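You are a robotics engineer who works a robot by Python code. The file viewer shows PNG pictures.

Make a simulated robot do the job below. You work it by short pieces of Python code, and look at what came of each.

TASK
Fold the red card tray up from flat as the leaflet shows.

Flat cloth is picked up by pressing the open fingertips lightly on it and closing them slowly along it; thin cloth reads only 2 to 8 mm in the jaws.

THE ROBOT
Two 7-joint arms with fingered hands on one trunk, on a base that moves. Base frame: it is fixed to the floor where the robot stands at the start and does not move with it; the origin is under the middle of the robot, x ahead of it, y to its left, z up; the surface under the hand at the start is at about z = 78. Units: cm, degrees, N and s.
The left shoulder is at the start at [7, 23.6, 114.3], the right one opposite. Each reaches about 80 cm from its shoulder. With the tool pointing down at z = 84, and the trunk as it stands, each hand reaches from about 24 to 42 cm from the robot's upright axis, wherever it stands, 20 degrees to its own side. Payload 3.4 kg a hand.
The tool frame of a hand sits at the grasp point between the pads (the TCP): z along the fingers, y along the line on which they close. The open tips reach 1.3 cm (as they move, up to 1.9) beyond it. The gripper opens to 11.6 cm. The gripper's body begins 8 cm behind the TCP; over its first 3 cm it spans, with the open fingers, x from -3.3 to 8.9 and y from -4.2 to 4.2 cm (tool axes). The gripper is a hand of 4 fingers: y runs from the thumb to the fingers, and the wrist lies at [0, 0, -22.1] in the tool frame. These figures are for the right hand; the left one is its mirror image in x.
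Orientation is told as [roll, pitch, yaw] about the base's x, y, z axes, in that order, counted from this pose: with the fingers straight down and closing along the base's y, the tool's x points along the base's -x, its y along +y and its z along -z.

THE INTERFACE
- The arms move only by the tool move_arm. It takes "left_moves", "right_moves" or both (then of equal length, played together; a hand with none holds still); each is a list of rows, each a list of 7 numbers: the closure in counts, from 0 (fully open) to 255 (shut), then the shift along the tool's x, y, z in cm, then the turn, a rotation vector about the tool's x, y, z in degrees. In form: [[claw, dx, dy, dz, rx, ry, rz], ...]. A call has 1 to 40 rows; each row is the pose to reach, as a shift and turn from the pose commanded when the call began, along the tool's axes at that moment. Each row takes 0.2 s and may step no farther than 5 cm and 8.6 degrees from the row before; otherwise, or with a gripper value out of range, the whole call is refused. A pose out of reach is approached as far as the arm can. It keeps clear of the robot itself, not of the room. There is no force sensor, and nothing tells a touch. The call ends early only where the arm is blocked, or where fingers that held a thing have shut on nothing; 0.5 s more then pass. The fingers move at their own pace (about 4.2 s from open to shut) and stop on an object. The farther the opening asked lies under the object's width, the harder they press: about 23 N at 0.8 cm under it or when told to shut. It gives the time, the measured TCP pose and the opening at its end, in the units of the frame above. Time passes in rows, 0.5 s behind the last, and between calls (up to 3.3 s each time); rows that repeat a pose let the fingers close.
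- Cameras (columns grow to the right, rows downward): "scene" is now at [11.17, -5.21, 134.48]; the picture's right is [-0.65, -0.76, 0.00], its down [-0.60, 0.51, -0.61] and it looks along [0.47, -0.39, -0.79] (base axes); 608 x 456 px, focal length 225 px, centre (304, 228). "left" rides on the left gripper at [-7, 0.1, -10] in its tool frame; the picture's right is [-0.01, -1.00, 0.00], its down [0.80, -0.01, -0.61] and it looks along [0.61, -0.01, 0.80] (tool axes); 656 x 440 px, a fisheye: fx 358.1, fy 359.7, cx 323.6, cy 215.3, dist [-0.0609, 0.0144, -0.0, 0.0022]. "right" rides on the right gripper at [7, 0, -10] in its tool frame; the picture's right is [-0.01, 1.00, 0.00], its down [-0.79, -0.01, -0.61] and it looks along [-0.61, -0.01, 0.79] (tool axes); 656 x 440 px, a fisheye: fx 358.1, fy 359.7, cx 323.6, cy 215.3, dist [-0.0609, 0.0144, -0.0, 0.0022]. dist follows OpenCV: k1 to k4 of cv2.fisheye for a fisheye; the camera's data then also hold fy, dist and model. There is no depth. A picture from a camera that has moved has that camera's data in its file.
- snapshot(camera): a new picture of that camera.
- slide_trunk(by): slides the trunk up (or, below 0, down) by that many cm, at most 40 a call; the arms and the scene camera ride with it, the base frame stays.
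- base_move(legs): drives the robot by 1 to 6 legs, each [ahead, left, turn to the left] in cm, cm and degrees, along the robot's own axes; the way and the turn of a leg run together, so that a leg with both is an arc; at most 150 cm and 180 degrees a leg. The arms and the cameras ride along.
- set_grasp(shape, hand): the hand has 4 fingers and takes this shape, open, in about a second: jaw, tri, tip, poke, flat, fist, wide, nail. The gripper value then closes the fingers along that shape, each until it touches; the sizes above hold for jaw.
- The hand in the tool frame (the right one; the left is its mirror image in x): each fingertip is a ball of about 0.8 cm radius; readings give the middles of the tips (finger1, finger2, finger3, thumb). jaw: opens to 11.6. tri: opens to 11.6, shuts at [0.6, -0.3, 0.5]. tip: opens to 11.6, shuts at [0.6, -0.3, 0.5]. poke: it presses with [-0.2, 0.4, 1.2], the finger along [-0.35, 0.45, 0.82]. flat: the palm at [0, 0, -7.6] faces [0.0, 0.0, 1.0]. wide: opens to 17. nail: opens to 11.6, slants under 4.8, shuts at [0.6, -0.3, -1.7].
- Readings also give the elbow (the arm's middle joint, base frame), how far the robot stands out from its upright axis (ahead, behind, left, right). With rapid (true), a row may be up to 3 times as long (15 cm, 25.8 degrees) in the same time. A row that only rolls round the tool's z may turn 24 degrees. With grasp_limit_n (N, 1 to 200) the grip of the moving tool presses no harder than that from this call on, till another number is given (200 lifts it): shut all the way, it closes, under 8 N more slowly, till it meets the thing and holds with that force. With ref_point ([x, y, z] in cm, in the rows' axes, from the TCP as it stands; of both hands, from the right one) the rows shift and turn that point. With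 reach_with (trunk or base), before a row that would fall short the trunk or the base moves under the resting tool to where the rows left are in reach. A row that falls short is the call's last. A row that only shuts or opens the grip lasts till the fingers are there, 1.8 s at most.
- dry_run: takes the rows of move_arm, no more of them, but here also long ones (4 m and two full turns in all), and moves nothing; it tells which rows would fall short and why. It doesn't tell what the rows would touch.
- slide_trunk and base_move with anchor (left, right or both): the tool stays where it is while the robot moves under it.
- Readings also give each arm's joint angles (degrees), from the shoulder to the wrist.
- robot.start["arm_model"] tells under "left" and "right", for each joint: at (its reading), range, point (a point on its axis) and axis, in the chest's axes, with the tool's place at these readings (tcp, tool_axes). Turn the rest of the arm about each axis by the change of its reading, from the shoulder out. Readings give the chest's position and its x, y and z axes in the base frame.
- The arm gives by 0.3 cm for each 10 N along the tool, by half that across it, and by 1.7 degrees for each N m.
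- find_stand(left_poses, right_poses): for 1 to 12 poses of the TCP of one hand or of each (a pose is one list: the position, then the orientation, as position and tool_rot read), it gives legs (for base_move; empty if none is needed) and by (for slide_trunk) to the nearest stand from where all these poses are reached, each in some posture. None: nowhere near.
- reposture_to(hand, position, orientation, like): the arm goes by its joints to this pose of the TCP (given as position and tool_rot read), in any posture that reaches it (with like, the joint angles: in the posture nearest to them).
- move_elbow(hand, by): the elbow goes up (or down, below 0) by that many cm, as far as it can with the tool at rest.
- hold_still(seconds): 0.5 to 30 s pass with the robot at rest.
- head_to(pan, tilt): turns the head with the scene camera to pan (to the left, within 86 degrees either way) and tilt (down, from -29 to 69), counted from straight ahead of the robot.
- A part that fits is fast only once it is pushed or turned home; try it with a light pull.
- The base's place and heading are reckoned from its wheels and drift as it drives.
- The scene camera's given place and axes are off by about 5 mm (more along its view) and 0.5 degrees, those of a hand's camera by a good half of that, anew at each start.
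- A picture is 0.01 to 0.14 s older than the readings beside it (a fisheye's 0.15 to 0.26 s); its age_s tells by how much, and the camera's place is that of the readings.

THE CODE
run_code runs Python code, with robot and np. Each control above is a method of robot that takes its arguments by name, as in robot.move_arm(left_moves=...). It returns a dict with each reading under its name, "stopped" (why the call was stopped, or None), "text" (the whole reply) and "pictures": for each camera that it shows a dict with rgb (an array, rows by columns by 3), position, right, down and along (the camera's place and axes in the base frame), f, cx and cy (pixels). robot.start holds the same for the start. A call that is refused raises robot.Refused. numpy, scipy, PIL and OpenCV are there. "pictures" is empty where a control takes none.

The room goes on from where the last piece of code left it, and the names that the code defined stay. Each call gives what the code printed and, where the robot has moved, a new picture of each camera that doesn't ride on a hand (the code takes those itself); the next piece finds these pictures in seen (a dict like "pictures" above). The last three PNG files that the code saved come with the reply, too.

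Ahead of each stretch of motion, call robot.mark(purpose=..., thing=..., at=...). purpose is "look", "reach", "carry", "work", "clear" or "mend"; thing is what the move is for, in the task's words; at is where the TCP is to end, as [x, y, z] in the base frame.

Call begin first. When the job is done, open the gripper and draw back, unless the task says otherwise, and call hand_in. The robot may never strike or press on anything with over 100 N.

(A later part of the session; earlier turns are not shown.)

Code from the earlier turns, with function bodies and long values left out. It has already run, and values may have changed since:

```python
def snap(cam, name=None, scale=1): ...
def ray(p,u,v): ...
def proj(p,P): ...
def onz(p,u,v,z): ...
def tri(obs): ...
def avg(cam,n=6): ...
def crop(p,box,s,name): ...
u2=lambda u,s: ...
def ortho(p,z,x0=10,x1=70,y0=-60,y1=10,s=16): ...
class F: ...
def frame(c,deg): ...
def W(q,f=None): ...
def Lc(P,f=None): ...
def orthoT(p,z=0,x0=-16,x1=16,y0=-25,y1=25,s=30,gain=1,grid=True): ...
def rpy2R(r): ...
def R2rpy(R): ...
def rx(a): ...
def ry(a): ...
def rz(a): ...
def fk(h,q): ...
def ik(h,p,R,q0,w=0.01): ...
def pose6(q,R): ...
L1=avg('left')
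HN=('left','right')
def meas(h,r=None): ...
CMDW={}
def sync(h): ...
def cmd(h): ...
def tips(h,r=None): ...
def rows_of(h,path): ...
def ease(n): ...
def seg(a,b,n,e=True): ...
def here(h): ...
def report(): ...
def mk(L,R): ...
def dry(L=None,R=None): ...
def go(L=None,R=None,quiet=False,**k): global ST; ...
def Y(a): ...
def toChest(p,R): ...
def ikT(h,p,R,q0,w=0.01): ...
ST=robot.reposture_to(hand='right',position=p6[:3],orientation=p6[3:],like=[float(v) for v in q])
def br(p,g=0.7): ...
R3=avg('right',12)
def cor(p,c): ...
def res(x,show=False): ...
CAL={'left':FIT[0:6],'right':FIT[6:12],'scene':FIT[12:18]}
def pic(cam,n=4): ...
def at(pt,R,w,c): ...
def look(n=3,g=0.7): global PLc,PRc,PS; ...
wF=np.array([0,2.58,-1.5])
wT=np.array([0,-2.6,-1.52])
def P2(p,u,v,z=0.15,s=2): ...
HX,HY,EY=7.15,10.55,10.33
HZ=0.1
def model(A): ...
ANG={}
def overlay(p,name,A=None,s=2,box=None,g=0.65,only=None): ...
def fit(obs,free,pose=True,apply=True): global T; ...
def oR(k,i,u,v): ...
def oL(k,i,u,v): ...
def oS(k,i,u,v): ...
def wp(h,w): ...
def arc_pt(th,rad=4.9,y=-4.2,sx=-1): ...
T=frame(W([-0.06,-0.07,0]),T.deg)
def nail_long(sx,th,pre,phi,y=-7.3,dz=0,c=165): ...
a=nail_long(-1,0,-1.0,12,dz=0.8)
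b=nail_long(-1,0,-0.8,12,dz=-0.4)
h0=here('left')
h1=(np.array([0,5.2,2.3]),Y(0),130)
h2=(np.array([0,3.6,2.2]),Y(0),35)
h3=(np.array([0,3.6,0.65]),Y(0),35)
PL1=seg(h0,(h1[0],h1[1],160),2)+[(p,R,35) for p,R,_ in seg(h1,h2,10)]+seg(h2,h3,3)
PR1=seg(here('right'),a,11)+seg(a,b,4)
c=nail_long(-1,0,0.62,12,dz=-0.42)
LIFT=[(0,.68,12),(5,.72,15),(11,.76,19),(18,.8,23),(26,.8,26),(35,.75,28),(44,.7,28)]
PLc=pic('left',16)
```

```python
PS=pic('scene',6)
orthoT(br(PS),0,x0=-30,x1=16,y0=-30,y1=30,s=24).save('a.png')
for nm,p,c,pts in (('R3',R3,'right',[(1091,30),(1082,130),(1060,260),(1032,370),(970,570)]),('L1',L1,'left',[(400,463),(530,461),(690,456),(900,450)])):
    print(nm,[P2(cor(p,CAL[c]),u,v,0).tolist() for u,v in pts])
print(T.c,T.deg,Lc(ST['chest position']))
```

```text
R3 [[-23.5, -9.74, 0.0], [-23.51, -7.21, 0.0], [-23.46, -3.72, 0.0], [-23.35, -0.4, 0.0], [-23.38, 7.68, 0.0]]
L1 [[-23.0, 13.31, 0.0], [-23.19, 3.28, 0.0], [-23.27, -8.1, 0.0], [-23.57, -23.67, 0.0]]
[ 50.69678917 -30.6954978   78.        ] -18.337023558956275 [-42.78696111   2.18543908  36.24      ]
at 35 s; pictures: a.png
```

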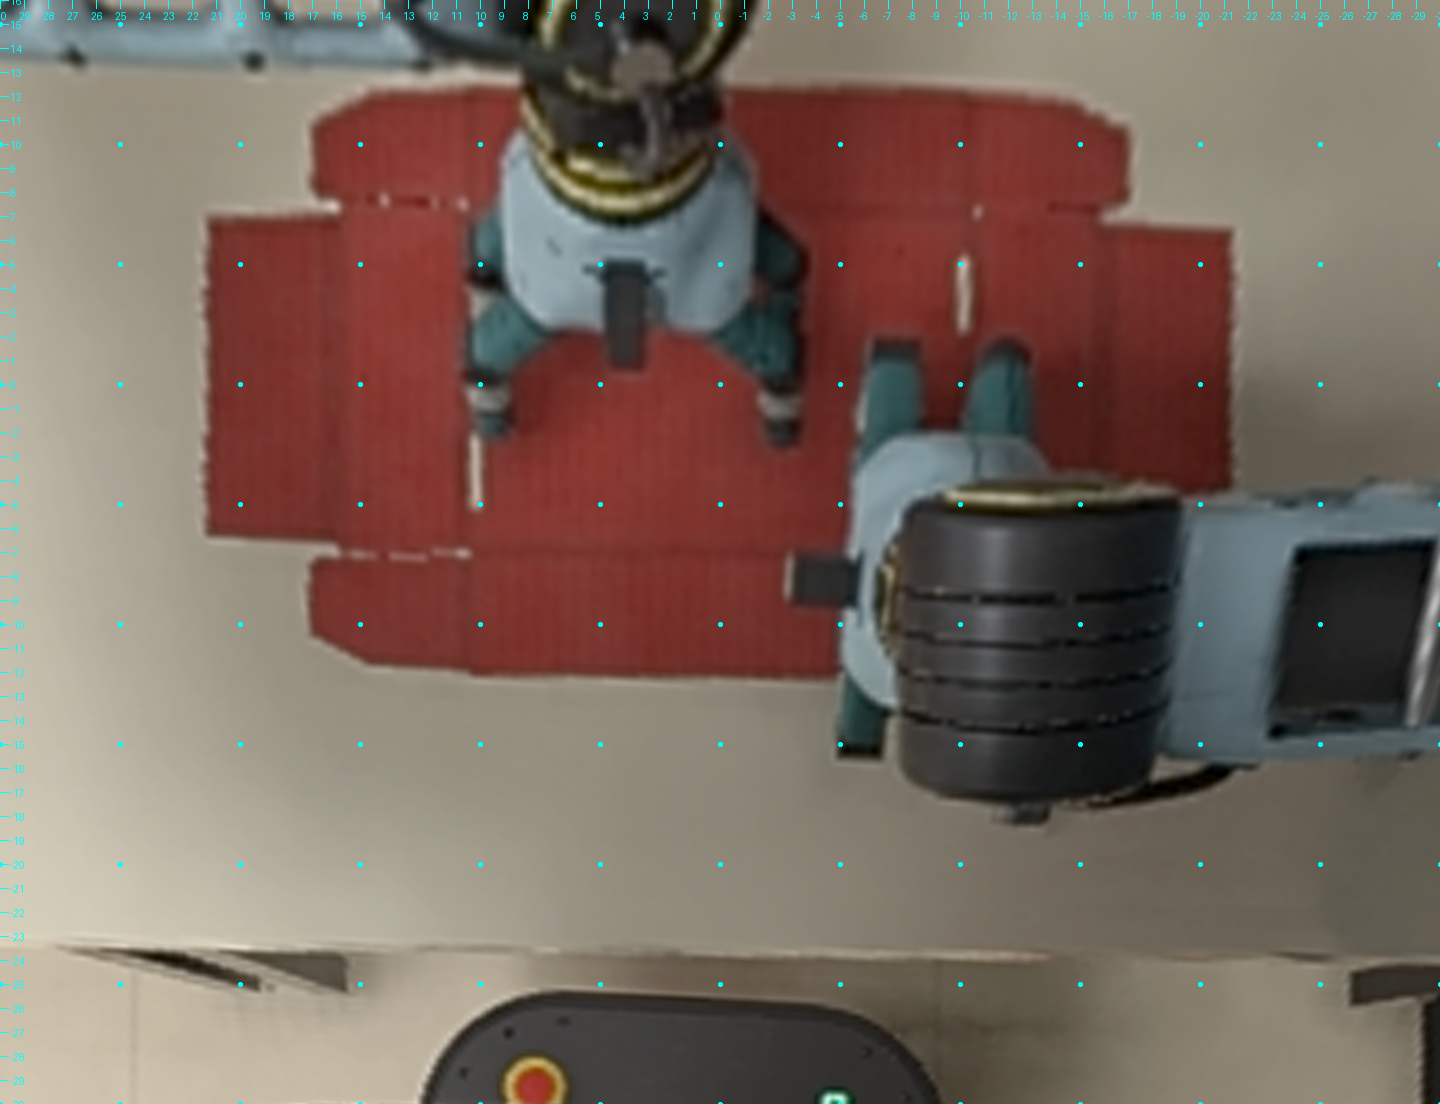

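```python
EDGE=[W([-23.2,12,0]),W([-23.6,-22,0])]
robot.mark(purpose='carry',thing='red card tray, near wall over the table edge',at=[float(v) for v in W([-15,3.6,1.3])])
p,R,c=here('left'); PL=seg(here('left'),(np.r_[p[:2],1.02],R,c),5)
R30=ry(-29)@Y(90)
go(PL,seg(here('right'),at([-13.9,-7.3,2.4],R30,wF,165),5))
lp0=np.array(ST['left_position'])
ST=robot.base_move(legs=[[-15,-0.8,0]]); print(ST['text'])
d=np.array(ST['left_position'])-lp0; print(d)
for h in HN: CMDW[h]=(CMDW[h][0]+[d[0],d[1],0],CMDW[h][1])
T=frame(T.c+[d[0],d[1],0],T.deg); ANG['wn']=0
report(); look(3); overlay(PRc,'r.png',only='ws'); overlay(PLc,'l.png',only='ws')
```

```text
left at [-0.26  3.42  1.35] err [-0.06 -0.19  0.33] rot err [-0.  -0.2 -0.1] gap 10.06 q [80.6, 22.6, -101.7, 97.4, -101.2, 76.1, -11.6]
   tips tool [[-1.83, 5.69, 0.5], [1.95, 5.68, 0.44], [1.91, -5.75, 0.48], [-1.88, -5.81, 0.39]] 
   tips tray [[1.73, 9.06, 0.86], [-2.05, 9.15, 0.9], [-2.32, -2.28, 0.86], [1.47, -2.44, 0.97]]
right at [-10.87  -7.36   2.43] err [ 0.04 -0.06  0.09] rot err [ 0.2  0.1 -0.2] gap 4.1 q [54.2, 39.0, -97.4, 139.2, -159.5, 95.8, 96.3]
   tips tool [[1.9, 2.75, -1.48], [-1.93, 2.78, -1.5], [-1.88, -2.55, -1.5], [1.84, -2.67, -1.54]] 
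   tips tray [[-14.0, -9.25, 2.39], [-14.03, -5.42, 2.41], [-9.36, -5.49, 4.98], [-9.29, -9.21, 5.06]]
clock 36.7 stopped None trunk [-65.0, 29.0]
clock: 39.0
left_position: [37.46, -22.6, 79.35]
left_tool_rot: [0.0, 0.2, -20.1]
left_finger_gap: 10.05
left_shape: jaw
left_fingertips: [[-1.91, 5.79, 0.47], [1.95, 5.68, 0.44], [1.89, -5.67, 0.52], [-1.88, -5.81, 0.39]]
left_joint angles: [80.6, 22.6, -101.6, 97.2, -100.9, 76.1, -11.9]
left_elbow: [38.81, 7.04, 109.48]
right_position: [24.12, -29.55, 80.27]
right_tool_rot: [-28.8, -0.1, 71.5]
right_finger_gap: 4.12
right_shape: nail
right_fingertips: [[1.9, 2.75, -1.48], [-1.93, 2.78, -1.5], [-1.88, -2.55, -1.5], [1.84, -2.67, -1.54]]
right_joint angles: [54.2, 39.0, -97.4, 139.2, -159.5, 95.8, 96.3]
right_elbow: [6.57, -55.8, 100.73]
trunk travel left (down, up): [-64.9, 29.1]
robot x, y, heading: [-3.6, -10.6, -21.5]
stands out: [52.0, 26.3, 37.9, 44.9]
chest position: [-3.32, -10.56, 114.24]
chest axes: [[0.931, -0.365, -0.0015], [0.365, 0.931, 0.0004], [0.0012, -0.0009, 1.0]]
head pan, tilt: [-0.1, 54.9]
[-14.07   4.77   0.  ]
left at [-0.26  3.42  1.35] err [-0.06 -0.19  0.33] rot err [ 0.   0.2 -0.3] gap 10.05 q [80.6, 22.6, -101.6, 97.2, -100.9, 76.1, -11.9]
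   tips tool [[-1.91, 5.79, 0.47], [1.95, 5.68, 0.44], [1.89, -5.67, 0.52], [-1.88, -5.81, 0.39]] 
   tips tray [[1.83, 9.15, 0.87], [-2.03, 9.16, 0.92], [-2.32, -2.19, 0.84], [1.44, -2.45, 0.95]]
right at [-10.73  -7.38   2.27] err [ 0.18 -0.08 -0.07] rot err [ 0.1  0.2 -0.2] gap 4.12 q [54.2, 39.0, -97.4, 139.2, -159.5, 95.8, 96.3]
   tips tool [[1.9, 2.75, -1.48], [-1.93, 2.78, -1.5], [-1.88, -2.55, -1.5], [1.84, -2.67, -1.54]] 
   tips tray [[-13.86, -9.27, 2.24], [-13.88, -5.44, 2.25], [-9.21, -5.5, 4.82], [-9.14, -9.22, 4.9]]
clock 39.0 stopped None trunk [-64.9, 29.1]
at 39 s; pictures: scene, s.png, r.png, l.png
```

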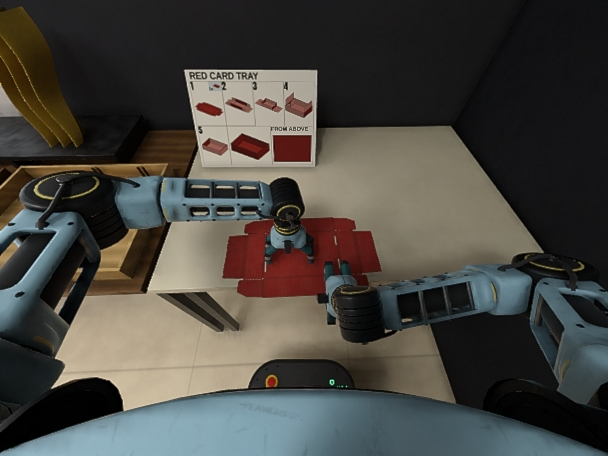

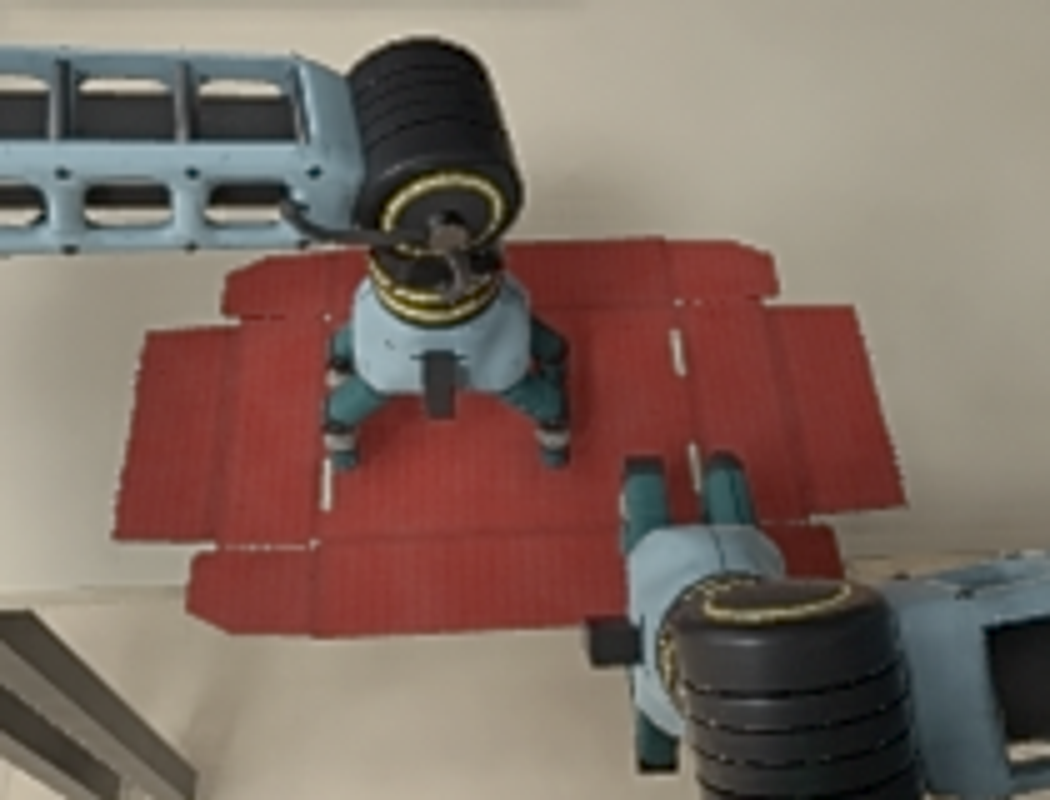

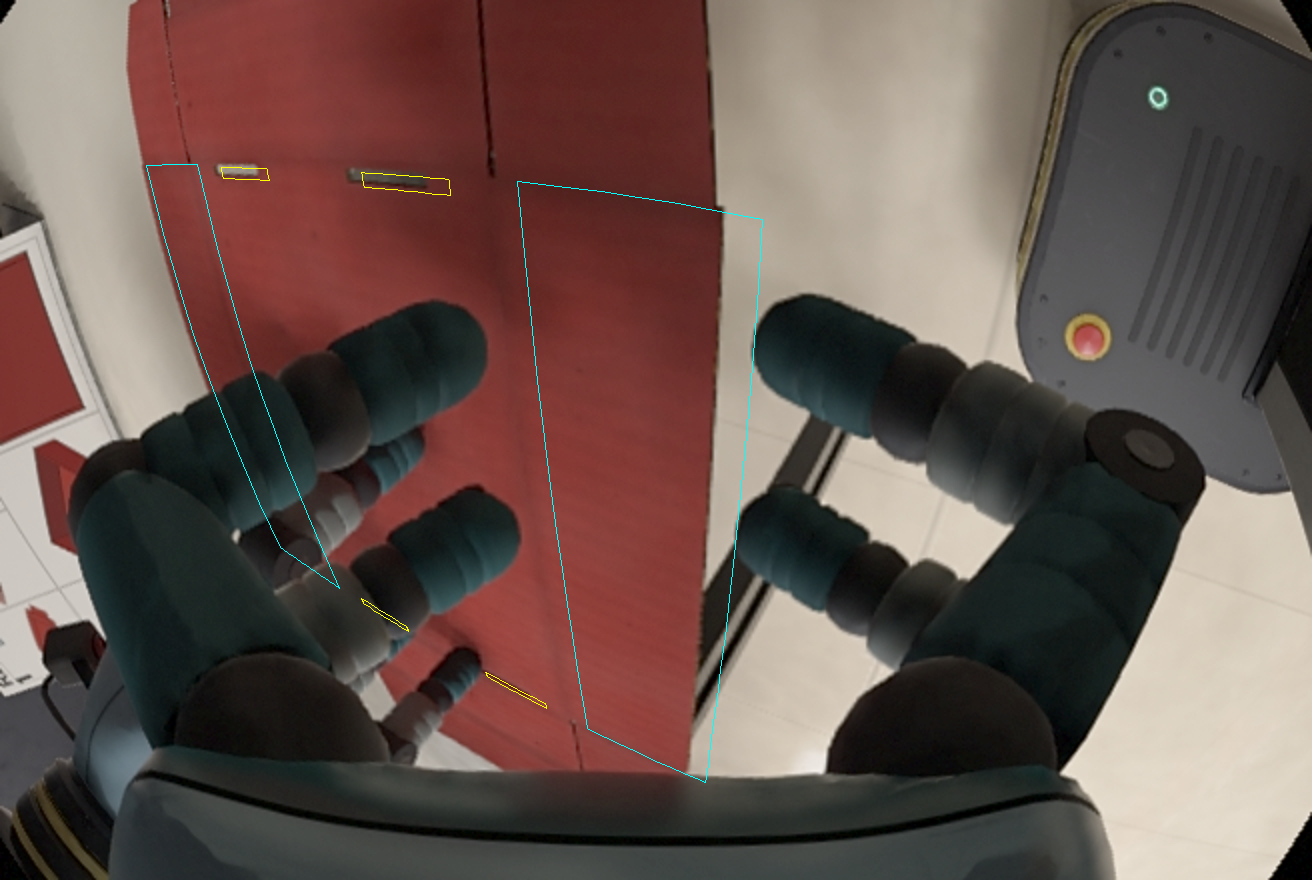

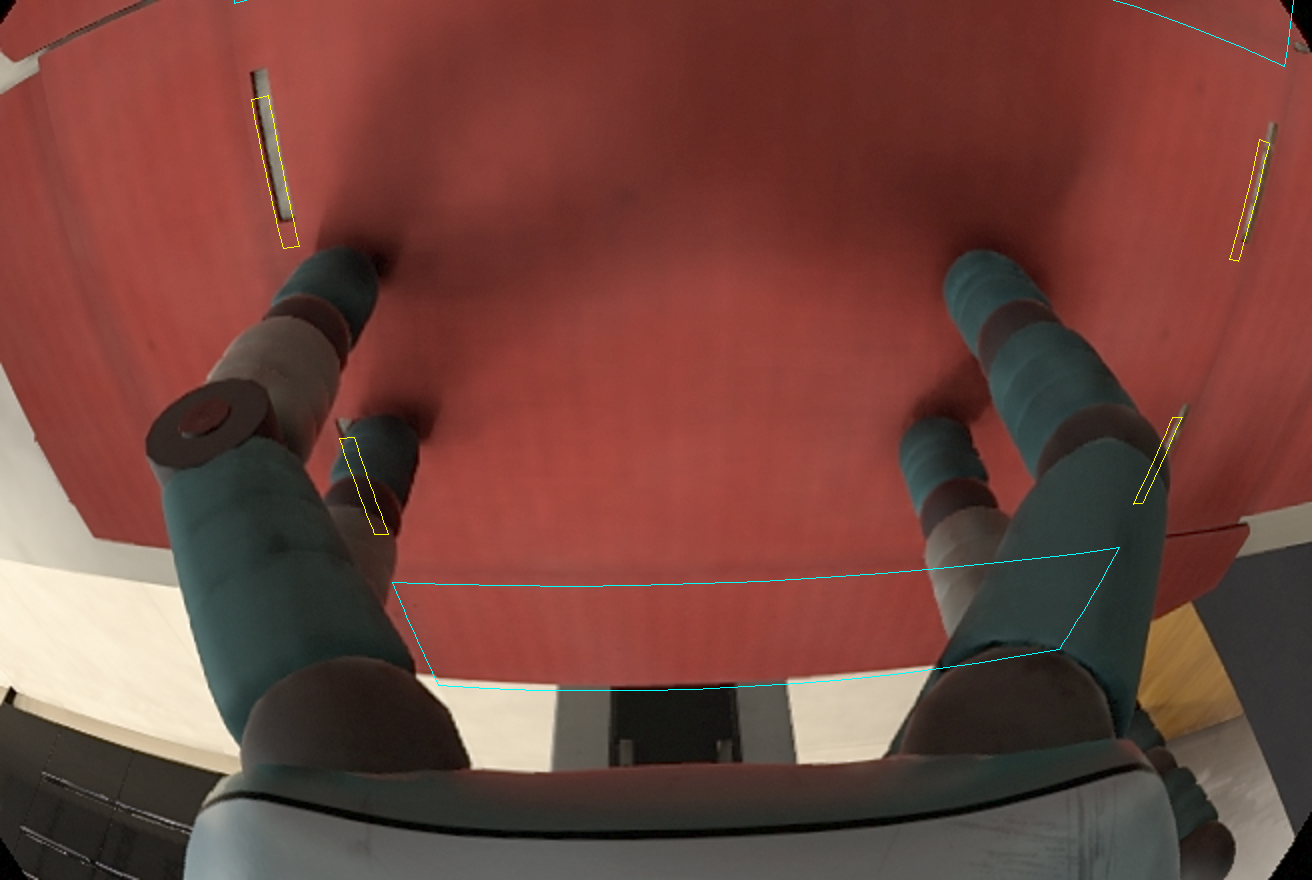

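```python
fit([oR('snR','c',387,179),oR('sfR','c',237,171),oR('wn',2,722,208),oR('wn',(1,2),689,765),oL('sfL','c',272,145),oL('sfR','c',1258,183),oL('wn',(1,2),680,684),oL('wn',(1,2),900,669),oL('wn',(1,2),450,677)],[])
EDGE=[W(P2(PLc,175,587,0)),W(P2(PLc,1290,548,0))]; print([Lc(e).round(2) for e in EDGE],P2(PLc,5,560,0))
def ball_long(th,phi,r=3.85,y=-7.4,sx=-1,c=165,off=0.88):
    t=np.radians(th)
    return at([sx*(HX+r*np.cos(t)+off*np.sin(t)),y,HZ+r*np.sin(t)-off*np.cos(t)],ry(sx*phi)@Y(90),wF if sx<0 else wT,c)
wF=np.array([0,2.68,-1.5])
robot.mark(purpose='work',thing='near long wall of the red card tray',at=[float(v) for v in W(ball_long(116,10)[0])])
P=[at([x,-7.4,z],ry(-f)@Y(90),wF,165) for x,z,f in [(-14.2,1.7,29),(-13.9,0.7,30),(-13.6,-0.4,30),(-13.0,-1.15,30),(-12.1,-1.3,30),(-11.3,-1.2,30)]]
ths=[3,12,23,35,47,59,71,83,94,104,111,116]
P+=[ball_long(t,30-20*max(0,t-10)/106) for t in ths]
p,R,c=here('left')
go(seg(here('left'),(np.r_[p[:2],0.85],R,c),5),P); look(2)
ANG['wn']=116; overlay(PRc,'r.png',only='ws'); overlay(PLc,'l.png',only='ws')
```

```text
pose [ 0.57 -0.08  0.04] {} res [-0.1 -0.2 -1.1  0.1  4.5  0.3 -2.   0.2 -0.1 -0.  -1.7  2.   2.4 -0.1]
[array([-8.78, 18.94,  0.  ]), array([ -9.59, -21.58,   0.  ])] [-8.6  29.33  0.  ]
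left at [-0.71  3.51  1.35] err [ 0.05 -0.17  0.5 ] rot err [-0.  -0.1 -0.3] gap 9.9 q [80.6, 22.7, -101.6, 97.3, -101.0, 76.1, -11.7]
   tips tool [[-1.94, 5.89, 0.51], [1.84, 5.84, 0.44], [1.89, -5.67, 0.52], [-1.84, -5.84, 0.38]] 
   tips tray [[1.41, 9.34, 0.84], [-2.37, 9.41, 0.91], [-2.78, -2.09, 0.83], [0.95, -2.38, 0.97]]
right at [-3.18 -7.58  2.97] err [ 0.17 -0.18  0.04] rot err [ 0.3 -0.  -0.1] gap 4.05 q [62.3, 35.5, -83.3, 116.5, -124.2, 88.5, 76.5]
   tips tool [[1.95, 2.56, -1.6], [-1.81, 2.59, -1.63], [-1.88, -2.55, -1.5], [1.84, -2.67, -1.54]] 
   tips tray [[-5.98, -9.53, 4.09], [-6.01, -5.77, 4.13], [-0.93, -5.72, 4.9], [-0.82, -9.44, 4.94]]
clock 43.2 stopped None trunk [-64.9, 29.1]
at 43 s; pictures: scene, s.png, r.png, l.png
```

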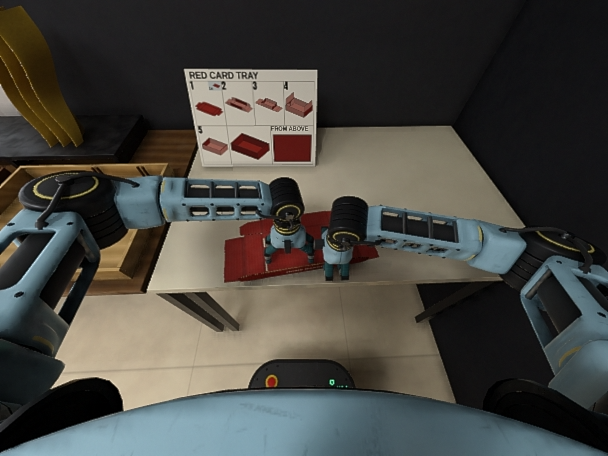

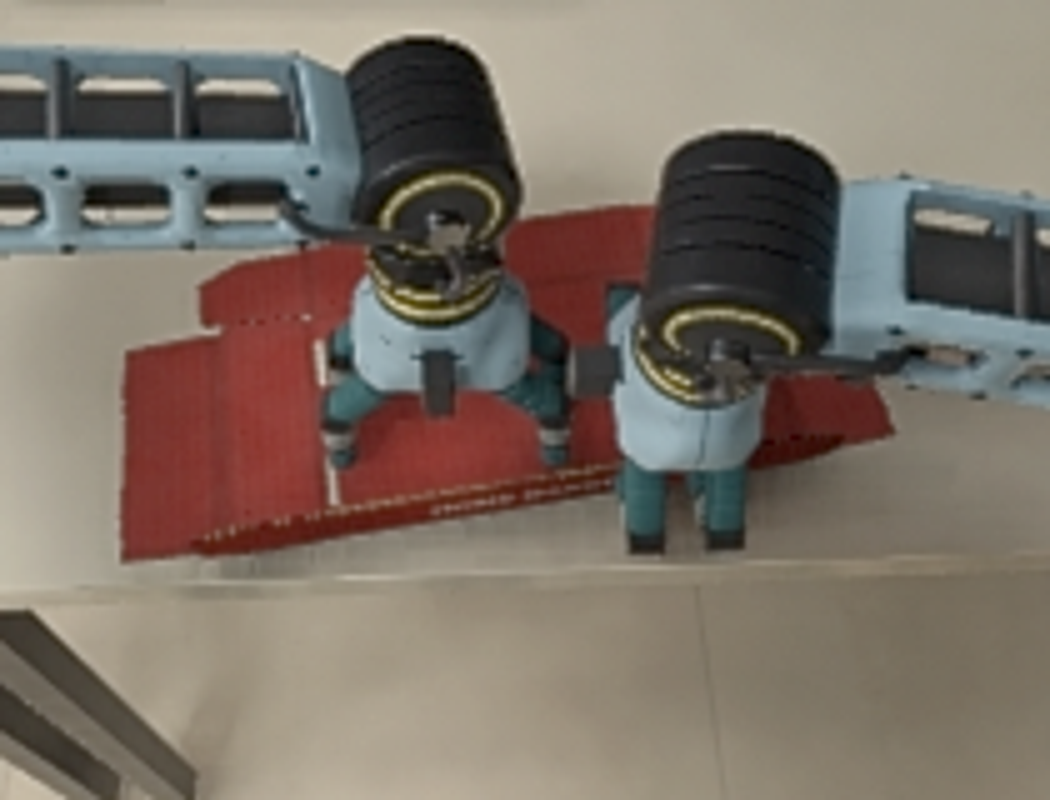

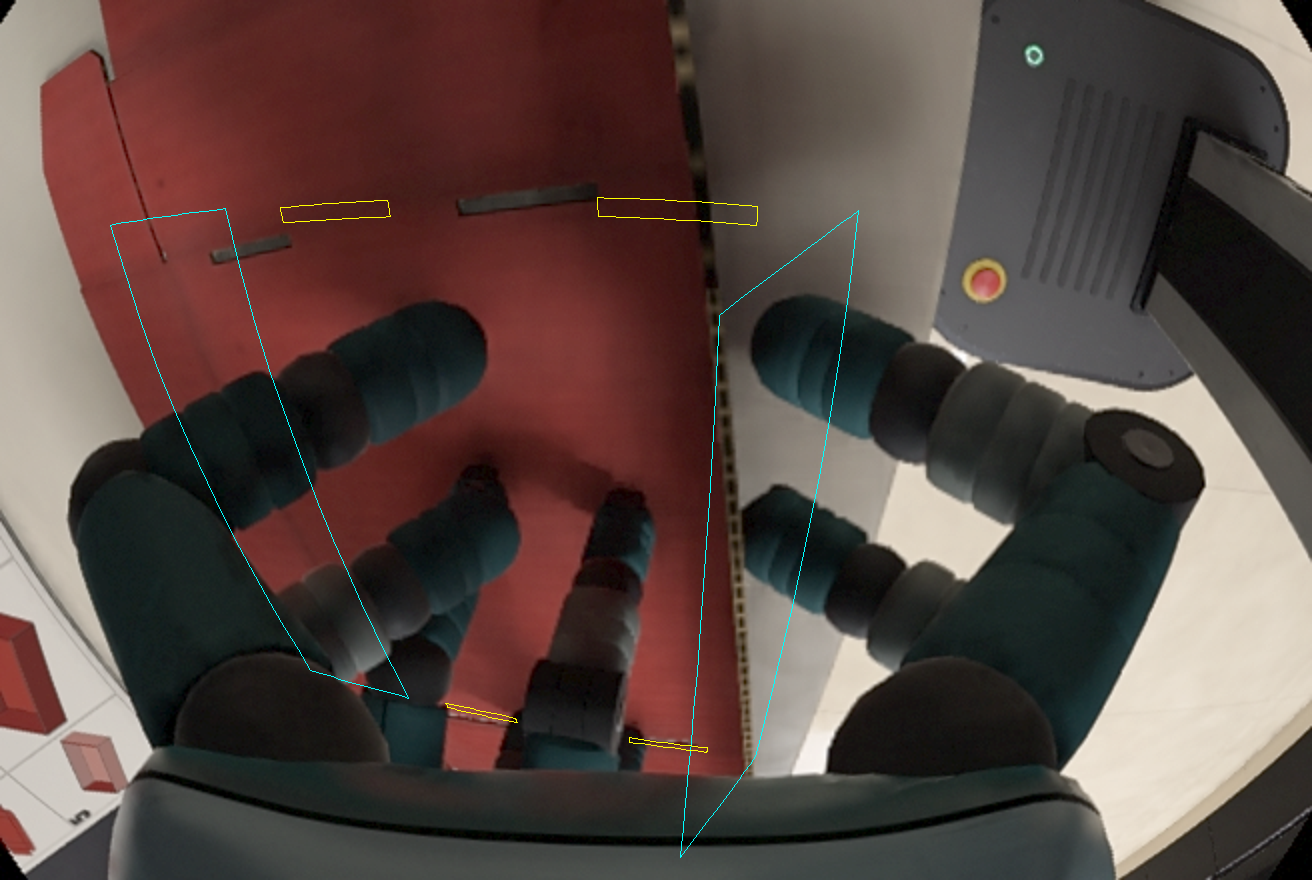

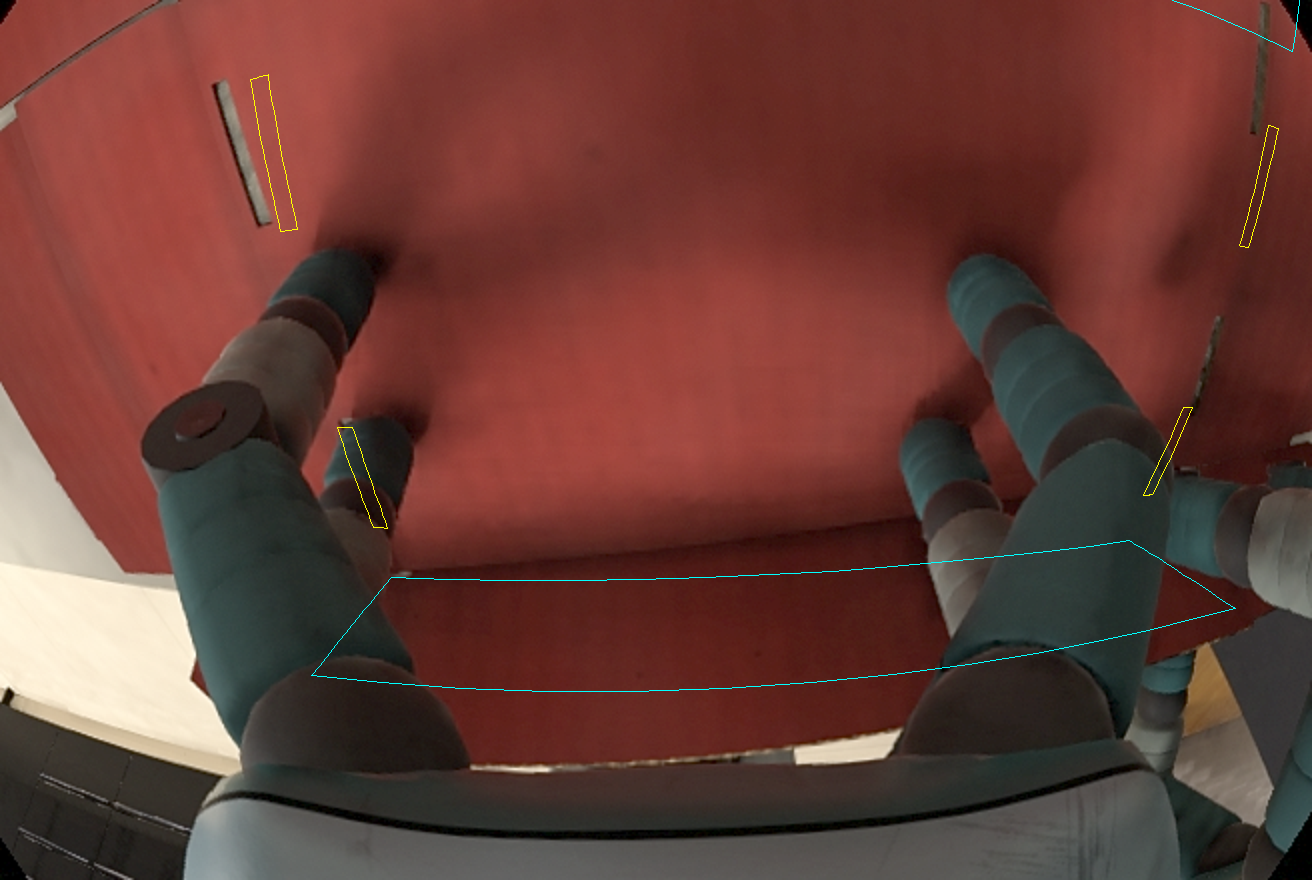

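```python
ANG['wn']=90
fit([oR('snR','c',527,199),oR('sfR','c',250,249),oR('wf',2,80,290),oR('wn',(1,2),680,40),oR('wn',(1,2),720,350),oR('wn',(1,2),747,750),oL('sfL','c',242,154),oL('sfR','c',1261,68),oL('wn',(1,2),600,763),oL('wn',(1,2),880,732)],['wn'])
look(3); overlay(PRc,'r.png',only='ws'); overlay(PLc,'l.png',only='ws'); report()
print(robot.snapshot(camera='scene')['text'][:200])
```

```text
pose [1.51 0.26 7.55] {'wn': 82.9} res [ 0.9 -0.2 -0.   0.5  1.2 -1.1 -0.3  0.6 -1.8  0.1  0.1  0.3 -2.6  0.6
  1.6]
left at [-1.77  3.52  1.35] err [ 0.03 -0.17  0.5 ] rot err [-0.  -0.1 -0.3] gap 9.9 q [80.6, 22.7, -101.6, 97.3, -101.0, 76.1, -11.7]
   tips tool [[-1.94, 5.89, 0.51], [1.84, 5.84, 0.44], [1.89, -5.67, 0.52], [-1.84, -5.84, 0.38]] 
   tips tray [[1.1, 9.02, 0.84], [-2.64, 9.58, 0.91], [-4.56, -1.77, 0.83], [-0.91, -2.54, 0.97]]
right at [-5.68 -7.15  2.97] err [ 0.15 -0.2   0.04] rot err [ 0.3 -0.  -0.1] gap 4.05 q [62.3, 35.5, -83.3, 116.5, -124.2, 88.5, 76.5]
   tips tool [[1.95, 2.56, -1.6], [-1.81, 2.59, -1.63], [-1.88, -2.55, -1.5], [1.84, -2.67, -1.54]] 
   tips tray [[-8.71, -8.72, 4.09], [-8.25, -4.99, 4.13], [-3.2, -5.6, 4.9], [-3.59, -9.3, 4.94]]
clock 43.2 stopped None trunk [-64.9, 29.1]
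taken
at 43 s; pictures: s.png, r.png, l.png
```

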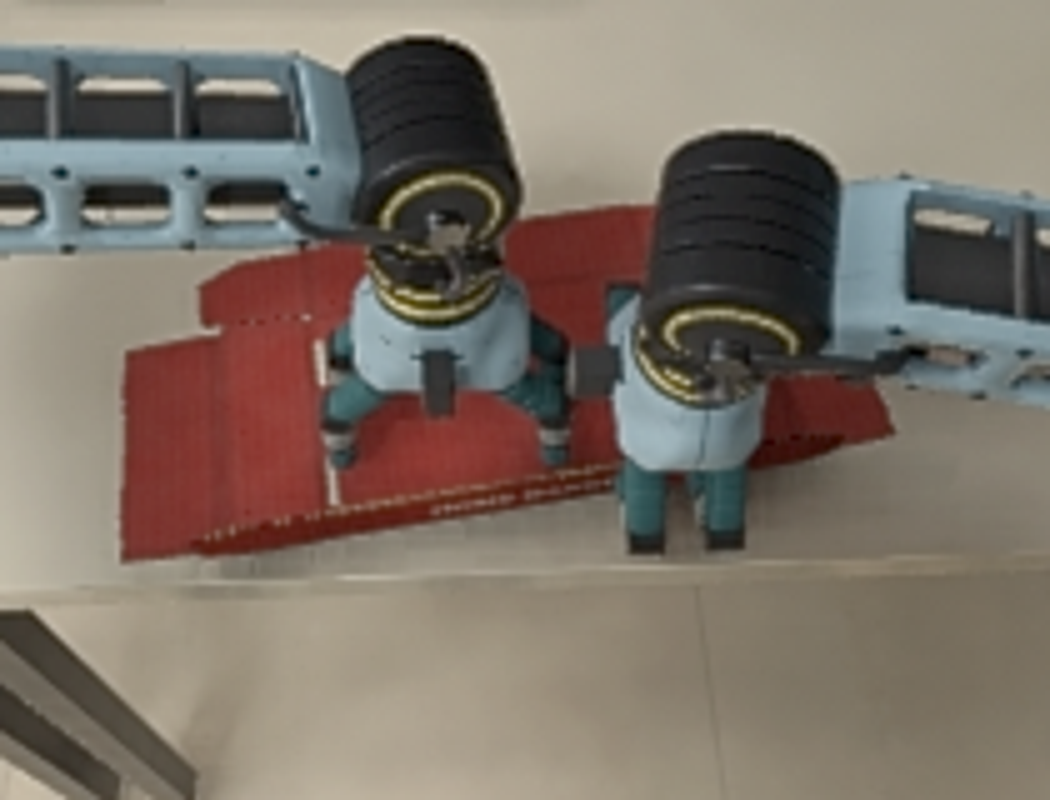

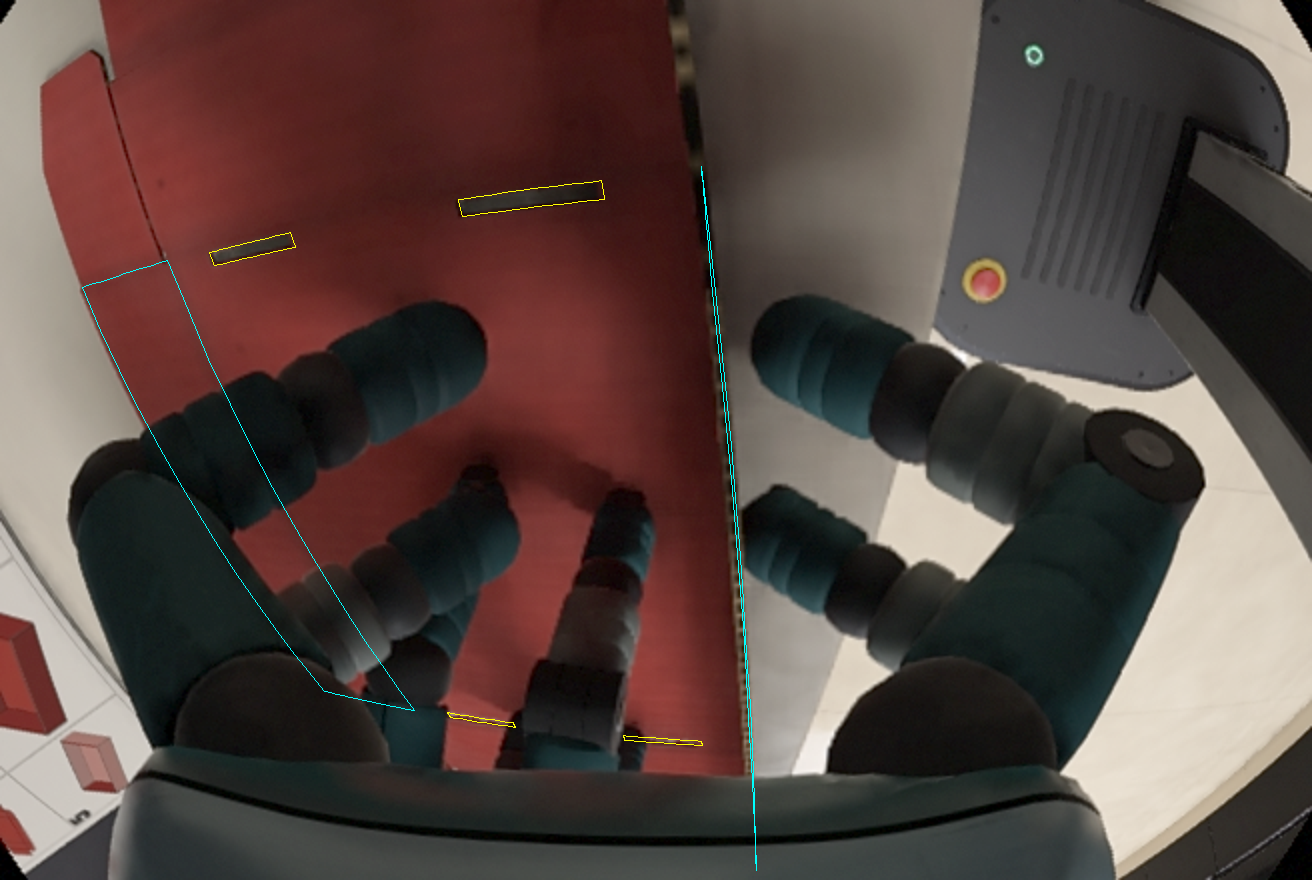

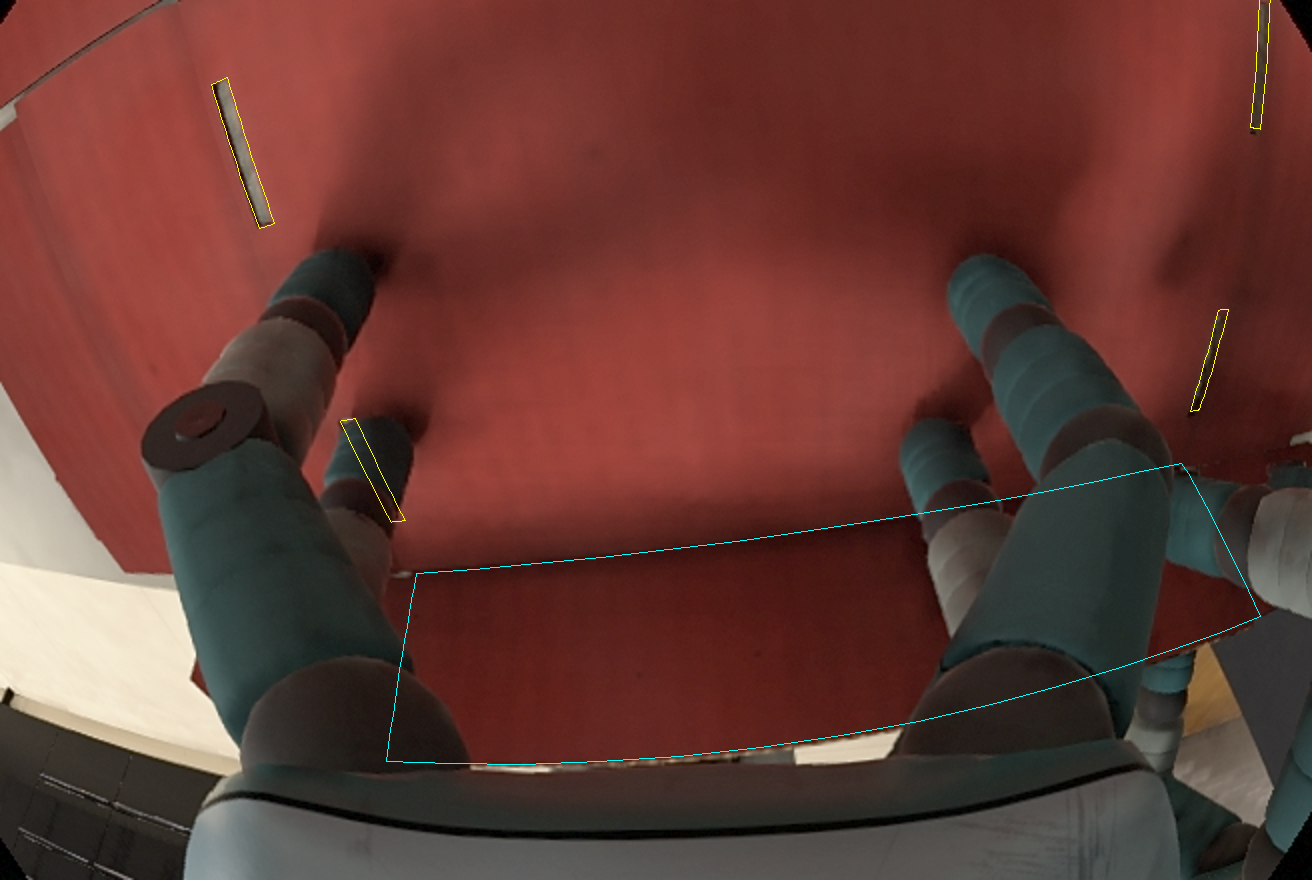

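```python
wF=np.array([0,2.62,-1.52])
robot.mark(purpose='mend',thing='floor of the red card tray',at=[float(v) for v in W([1.0,3.3,1.3])])
PR=seg(here('right'),ball_long(48,18,r=4.2,y=-6.9),5)
h0=here('left'); h1=(np.r_[h0[0][:2]+[0.2,0],2.0],h0[1],35); h2=(np.array([1.0,3.3,1.9]),Y(0),35); h3=(np.array([1.0,3.3,0.25]),Y(0),35)
PL=[h0]*3+seg(h0,h1,2)+seg(h1,h2,3)+seg(h2,h3,4)
go(PL,PR); look(2); overlay(PRc,'r.png',only='ws'); overlay(PLc,'l.png',only='ws')
```

```text
left at [0.85 3.09 1.38] err [-0.15 -0.21  1.13] rot err [-0.2  0.  -0.4] gap 10.06 q [80.0, 20.8, -100.1, 90.1, -99.6, 76.3, -8.4]
   tips tool [[-1.86, 5.81, 0.38], [1.89, 5.81, 0.41], [1.91, -5.74, 0.47], [-1.8, -5.8, 0.5]] 
   tips tray [[2.75, 8.89, 0.98], [-1.0, 8.91, 0.95], [-1.09, -2.64, 0.93], [2.62, -2.72, 0.9]]
right at [-7.62 -6.92  1.84] err [ 0.03 -0.02 -0.16] rot err [ 0.  -0.  -0.1] gap 4.06 q [60.3, 40.0, -88.1, 125.2, -135.9, 84.3, 75.5]
   tips tool [[1.89, 2.58, -1.52], [-1.88, 2.72, -1.42], [-1.88, -2.55, -1.5], [1.84, -2.67, -1.54]] 
   tips tray [[-10.54, -8.81, 2.49], [-10.64, -5.04, 2.35], [-5.65, -5.04, 4.05], [-5.56, -8.76, 4.13]]
clock 46.5 stopped None trunk [-64.9, 29.1]
at 46 s; pictures: scene, s.png, r.png, l.png
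```

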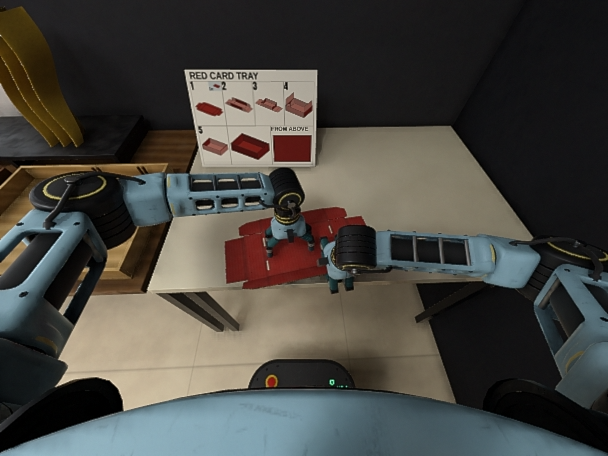

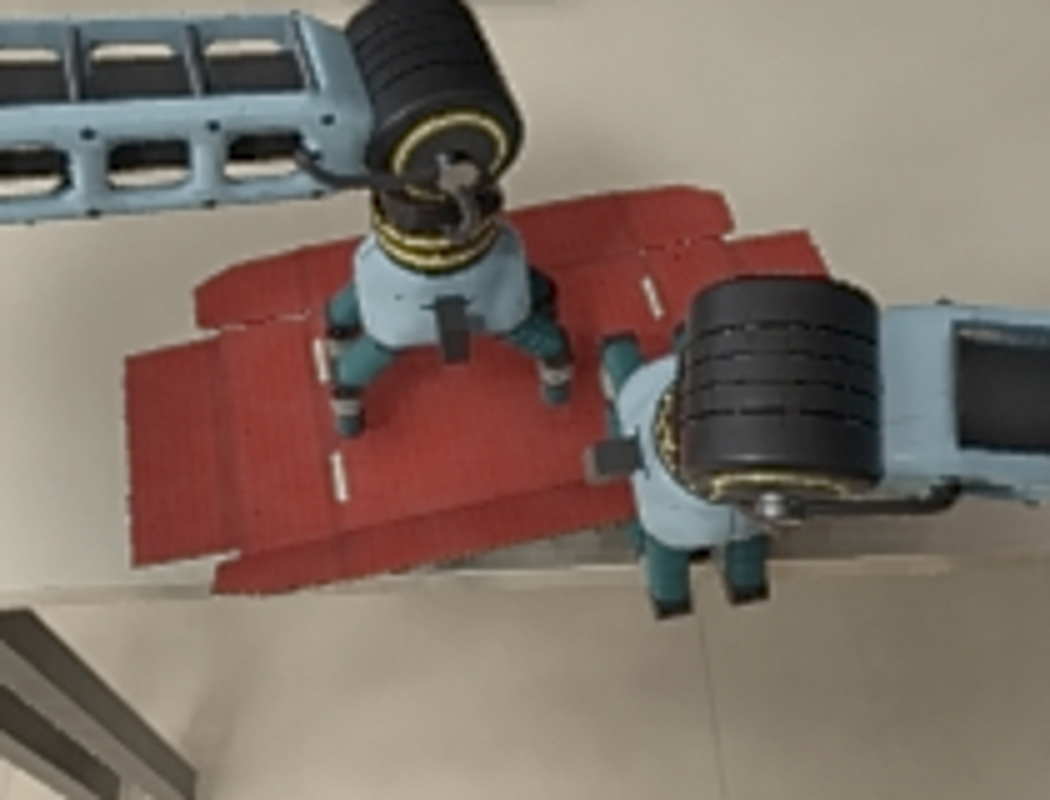

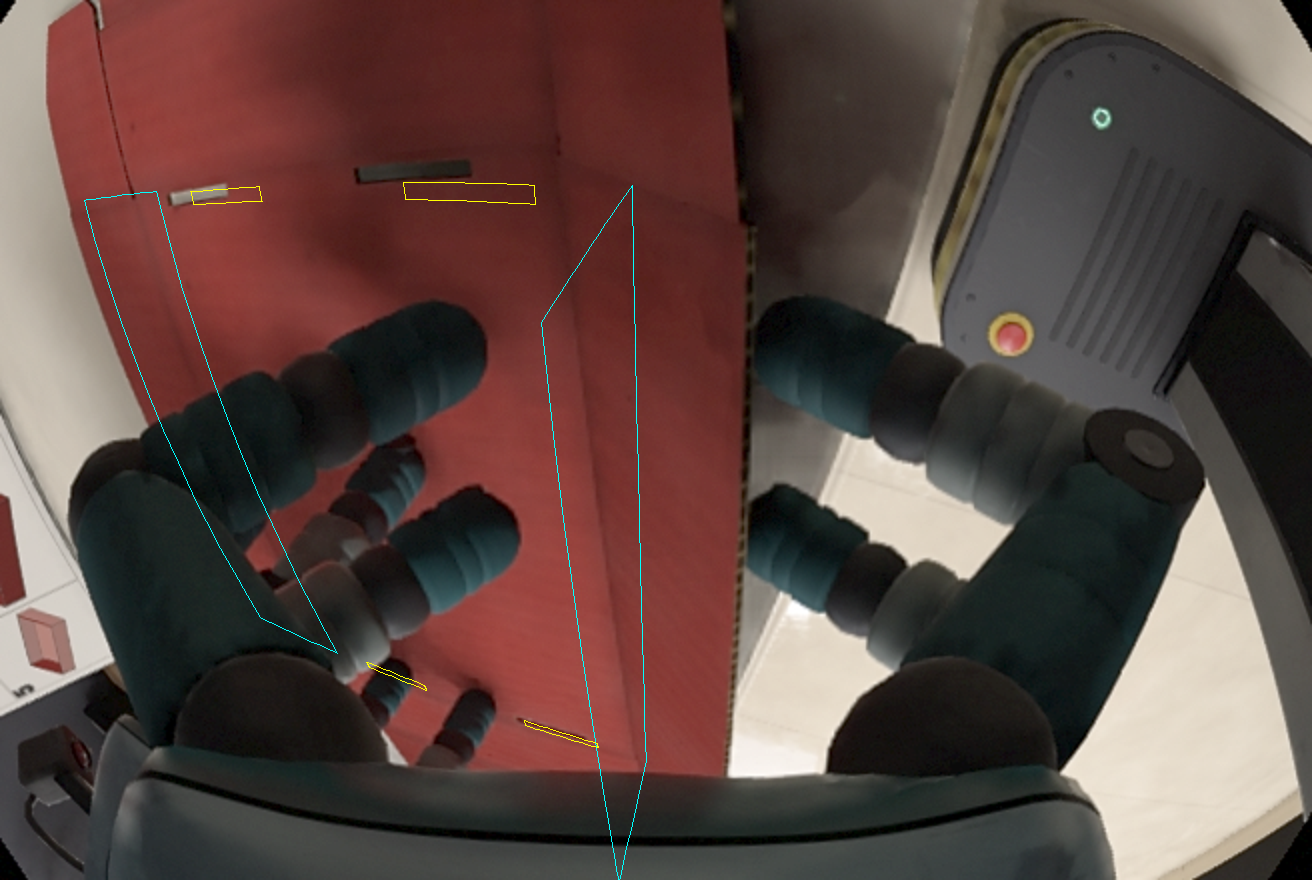

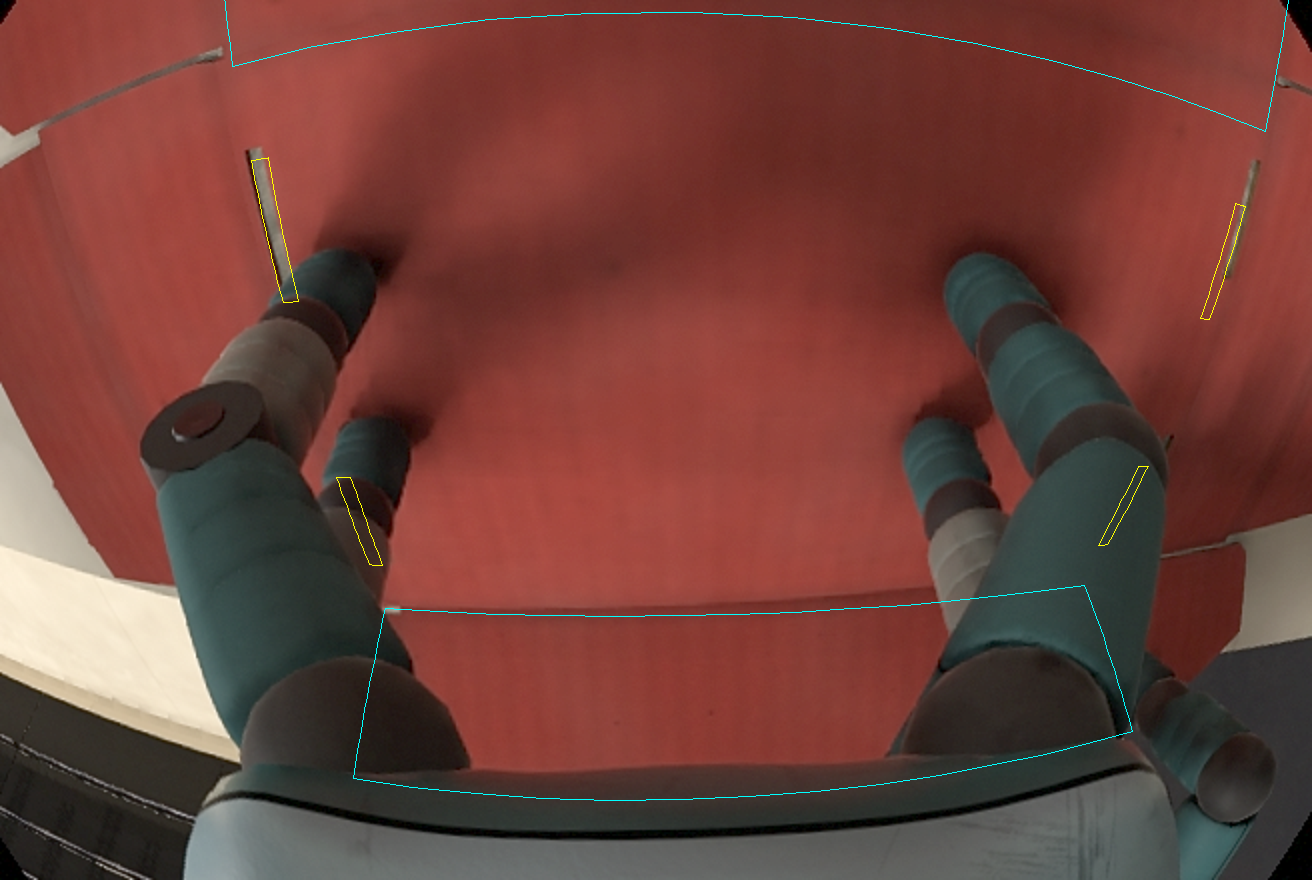

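```python
ANG['wn']=45
fit([oR('snR','c',413,172),oR('sfR','c',198,195),oR('wf',2,70,216),oR('wn',2,752,226),oR('wn',(1,2),745,550),oR('wn',(1,2),728,750),oL('sfL',2,246,150),oL('sfR','c',1243,220)],['wn'])
report(); overlay(PRc,'r.png',only='wse'); overlay(PS,'s.png',s=5,box=(200,170,410,330))
```

```text
pose [ 0.72 -0.23  2.72] {'wn': 40.4} res [ 0.4  0.4  0.1  0.8  1.6 -2.2  0.2 -0.2  0.9 -0.6  1.5 -0.1 -2.3 -1.3]
left at [0.29 3.31 1.38] err [-0.16 -0.2   1.13] rot err [-0.2  0.  -0.4] gap 10.06 q [80.0, 20.8, -100.1, 90.1, -99.6, 76.3, -8.4]
   tips tool [[-1.86, 5.81, 0.38], [1.89, 5.81, 0.41], [1.91, -5.74, 0.47], [-1.8, -5.8, 0.5]] 
   tips tray [[2.46, 9.01, 0.98], [-1.29, 9.21, 0.95], [-1.92, -2.32, 0.93], [1.78, -2.58, 0.9]]
right at [-8.65 -6.29  1.84] err [ 0.03 -0.02 -0.16] rot err [ 0.  -0.  -0.1] gap 4.06 q [60.3, 40.0, -88.1, 125.2, -135.9, 84.3, 75.5]
   tips tool [[1.89, 2.58, -1.52], [-1.88, 2.72, -1.42], [-1.88, -2.55, -1.5], [1.84, -2.67, -1.54]] 
   tips tray [[-11.66, -8.04, 2.49], [-11.58, -4.27, 2.35], [-6.59, -4.51, 4.05], [-6.67, -8.23, 4.13]]
clock 46.5 stopped None trunk [-64.9, 29.1]
at 46 s; pictures: r.png, s.png
```

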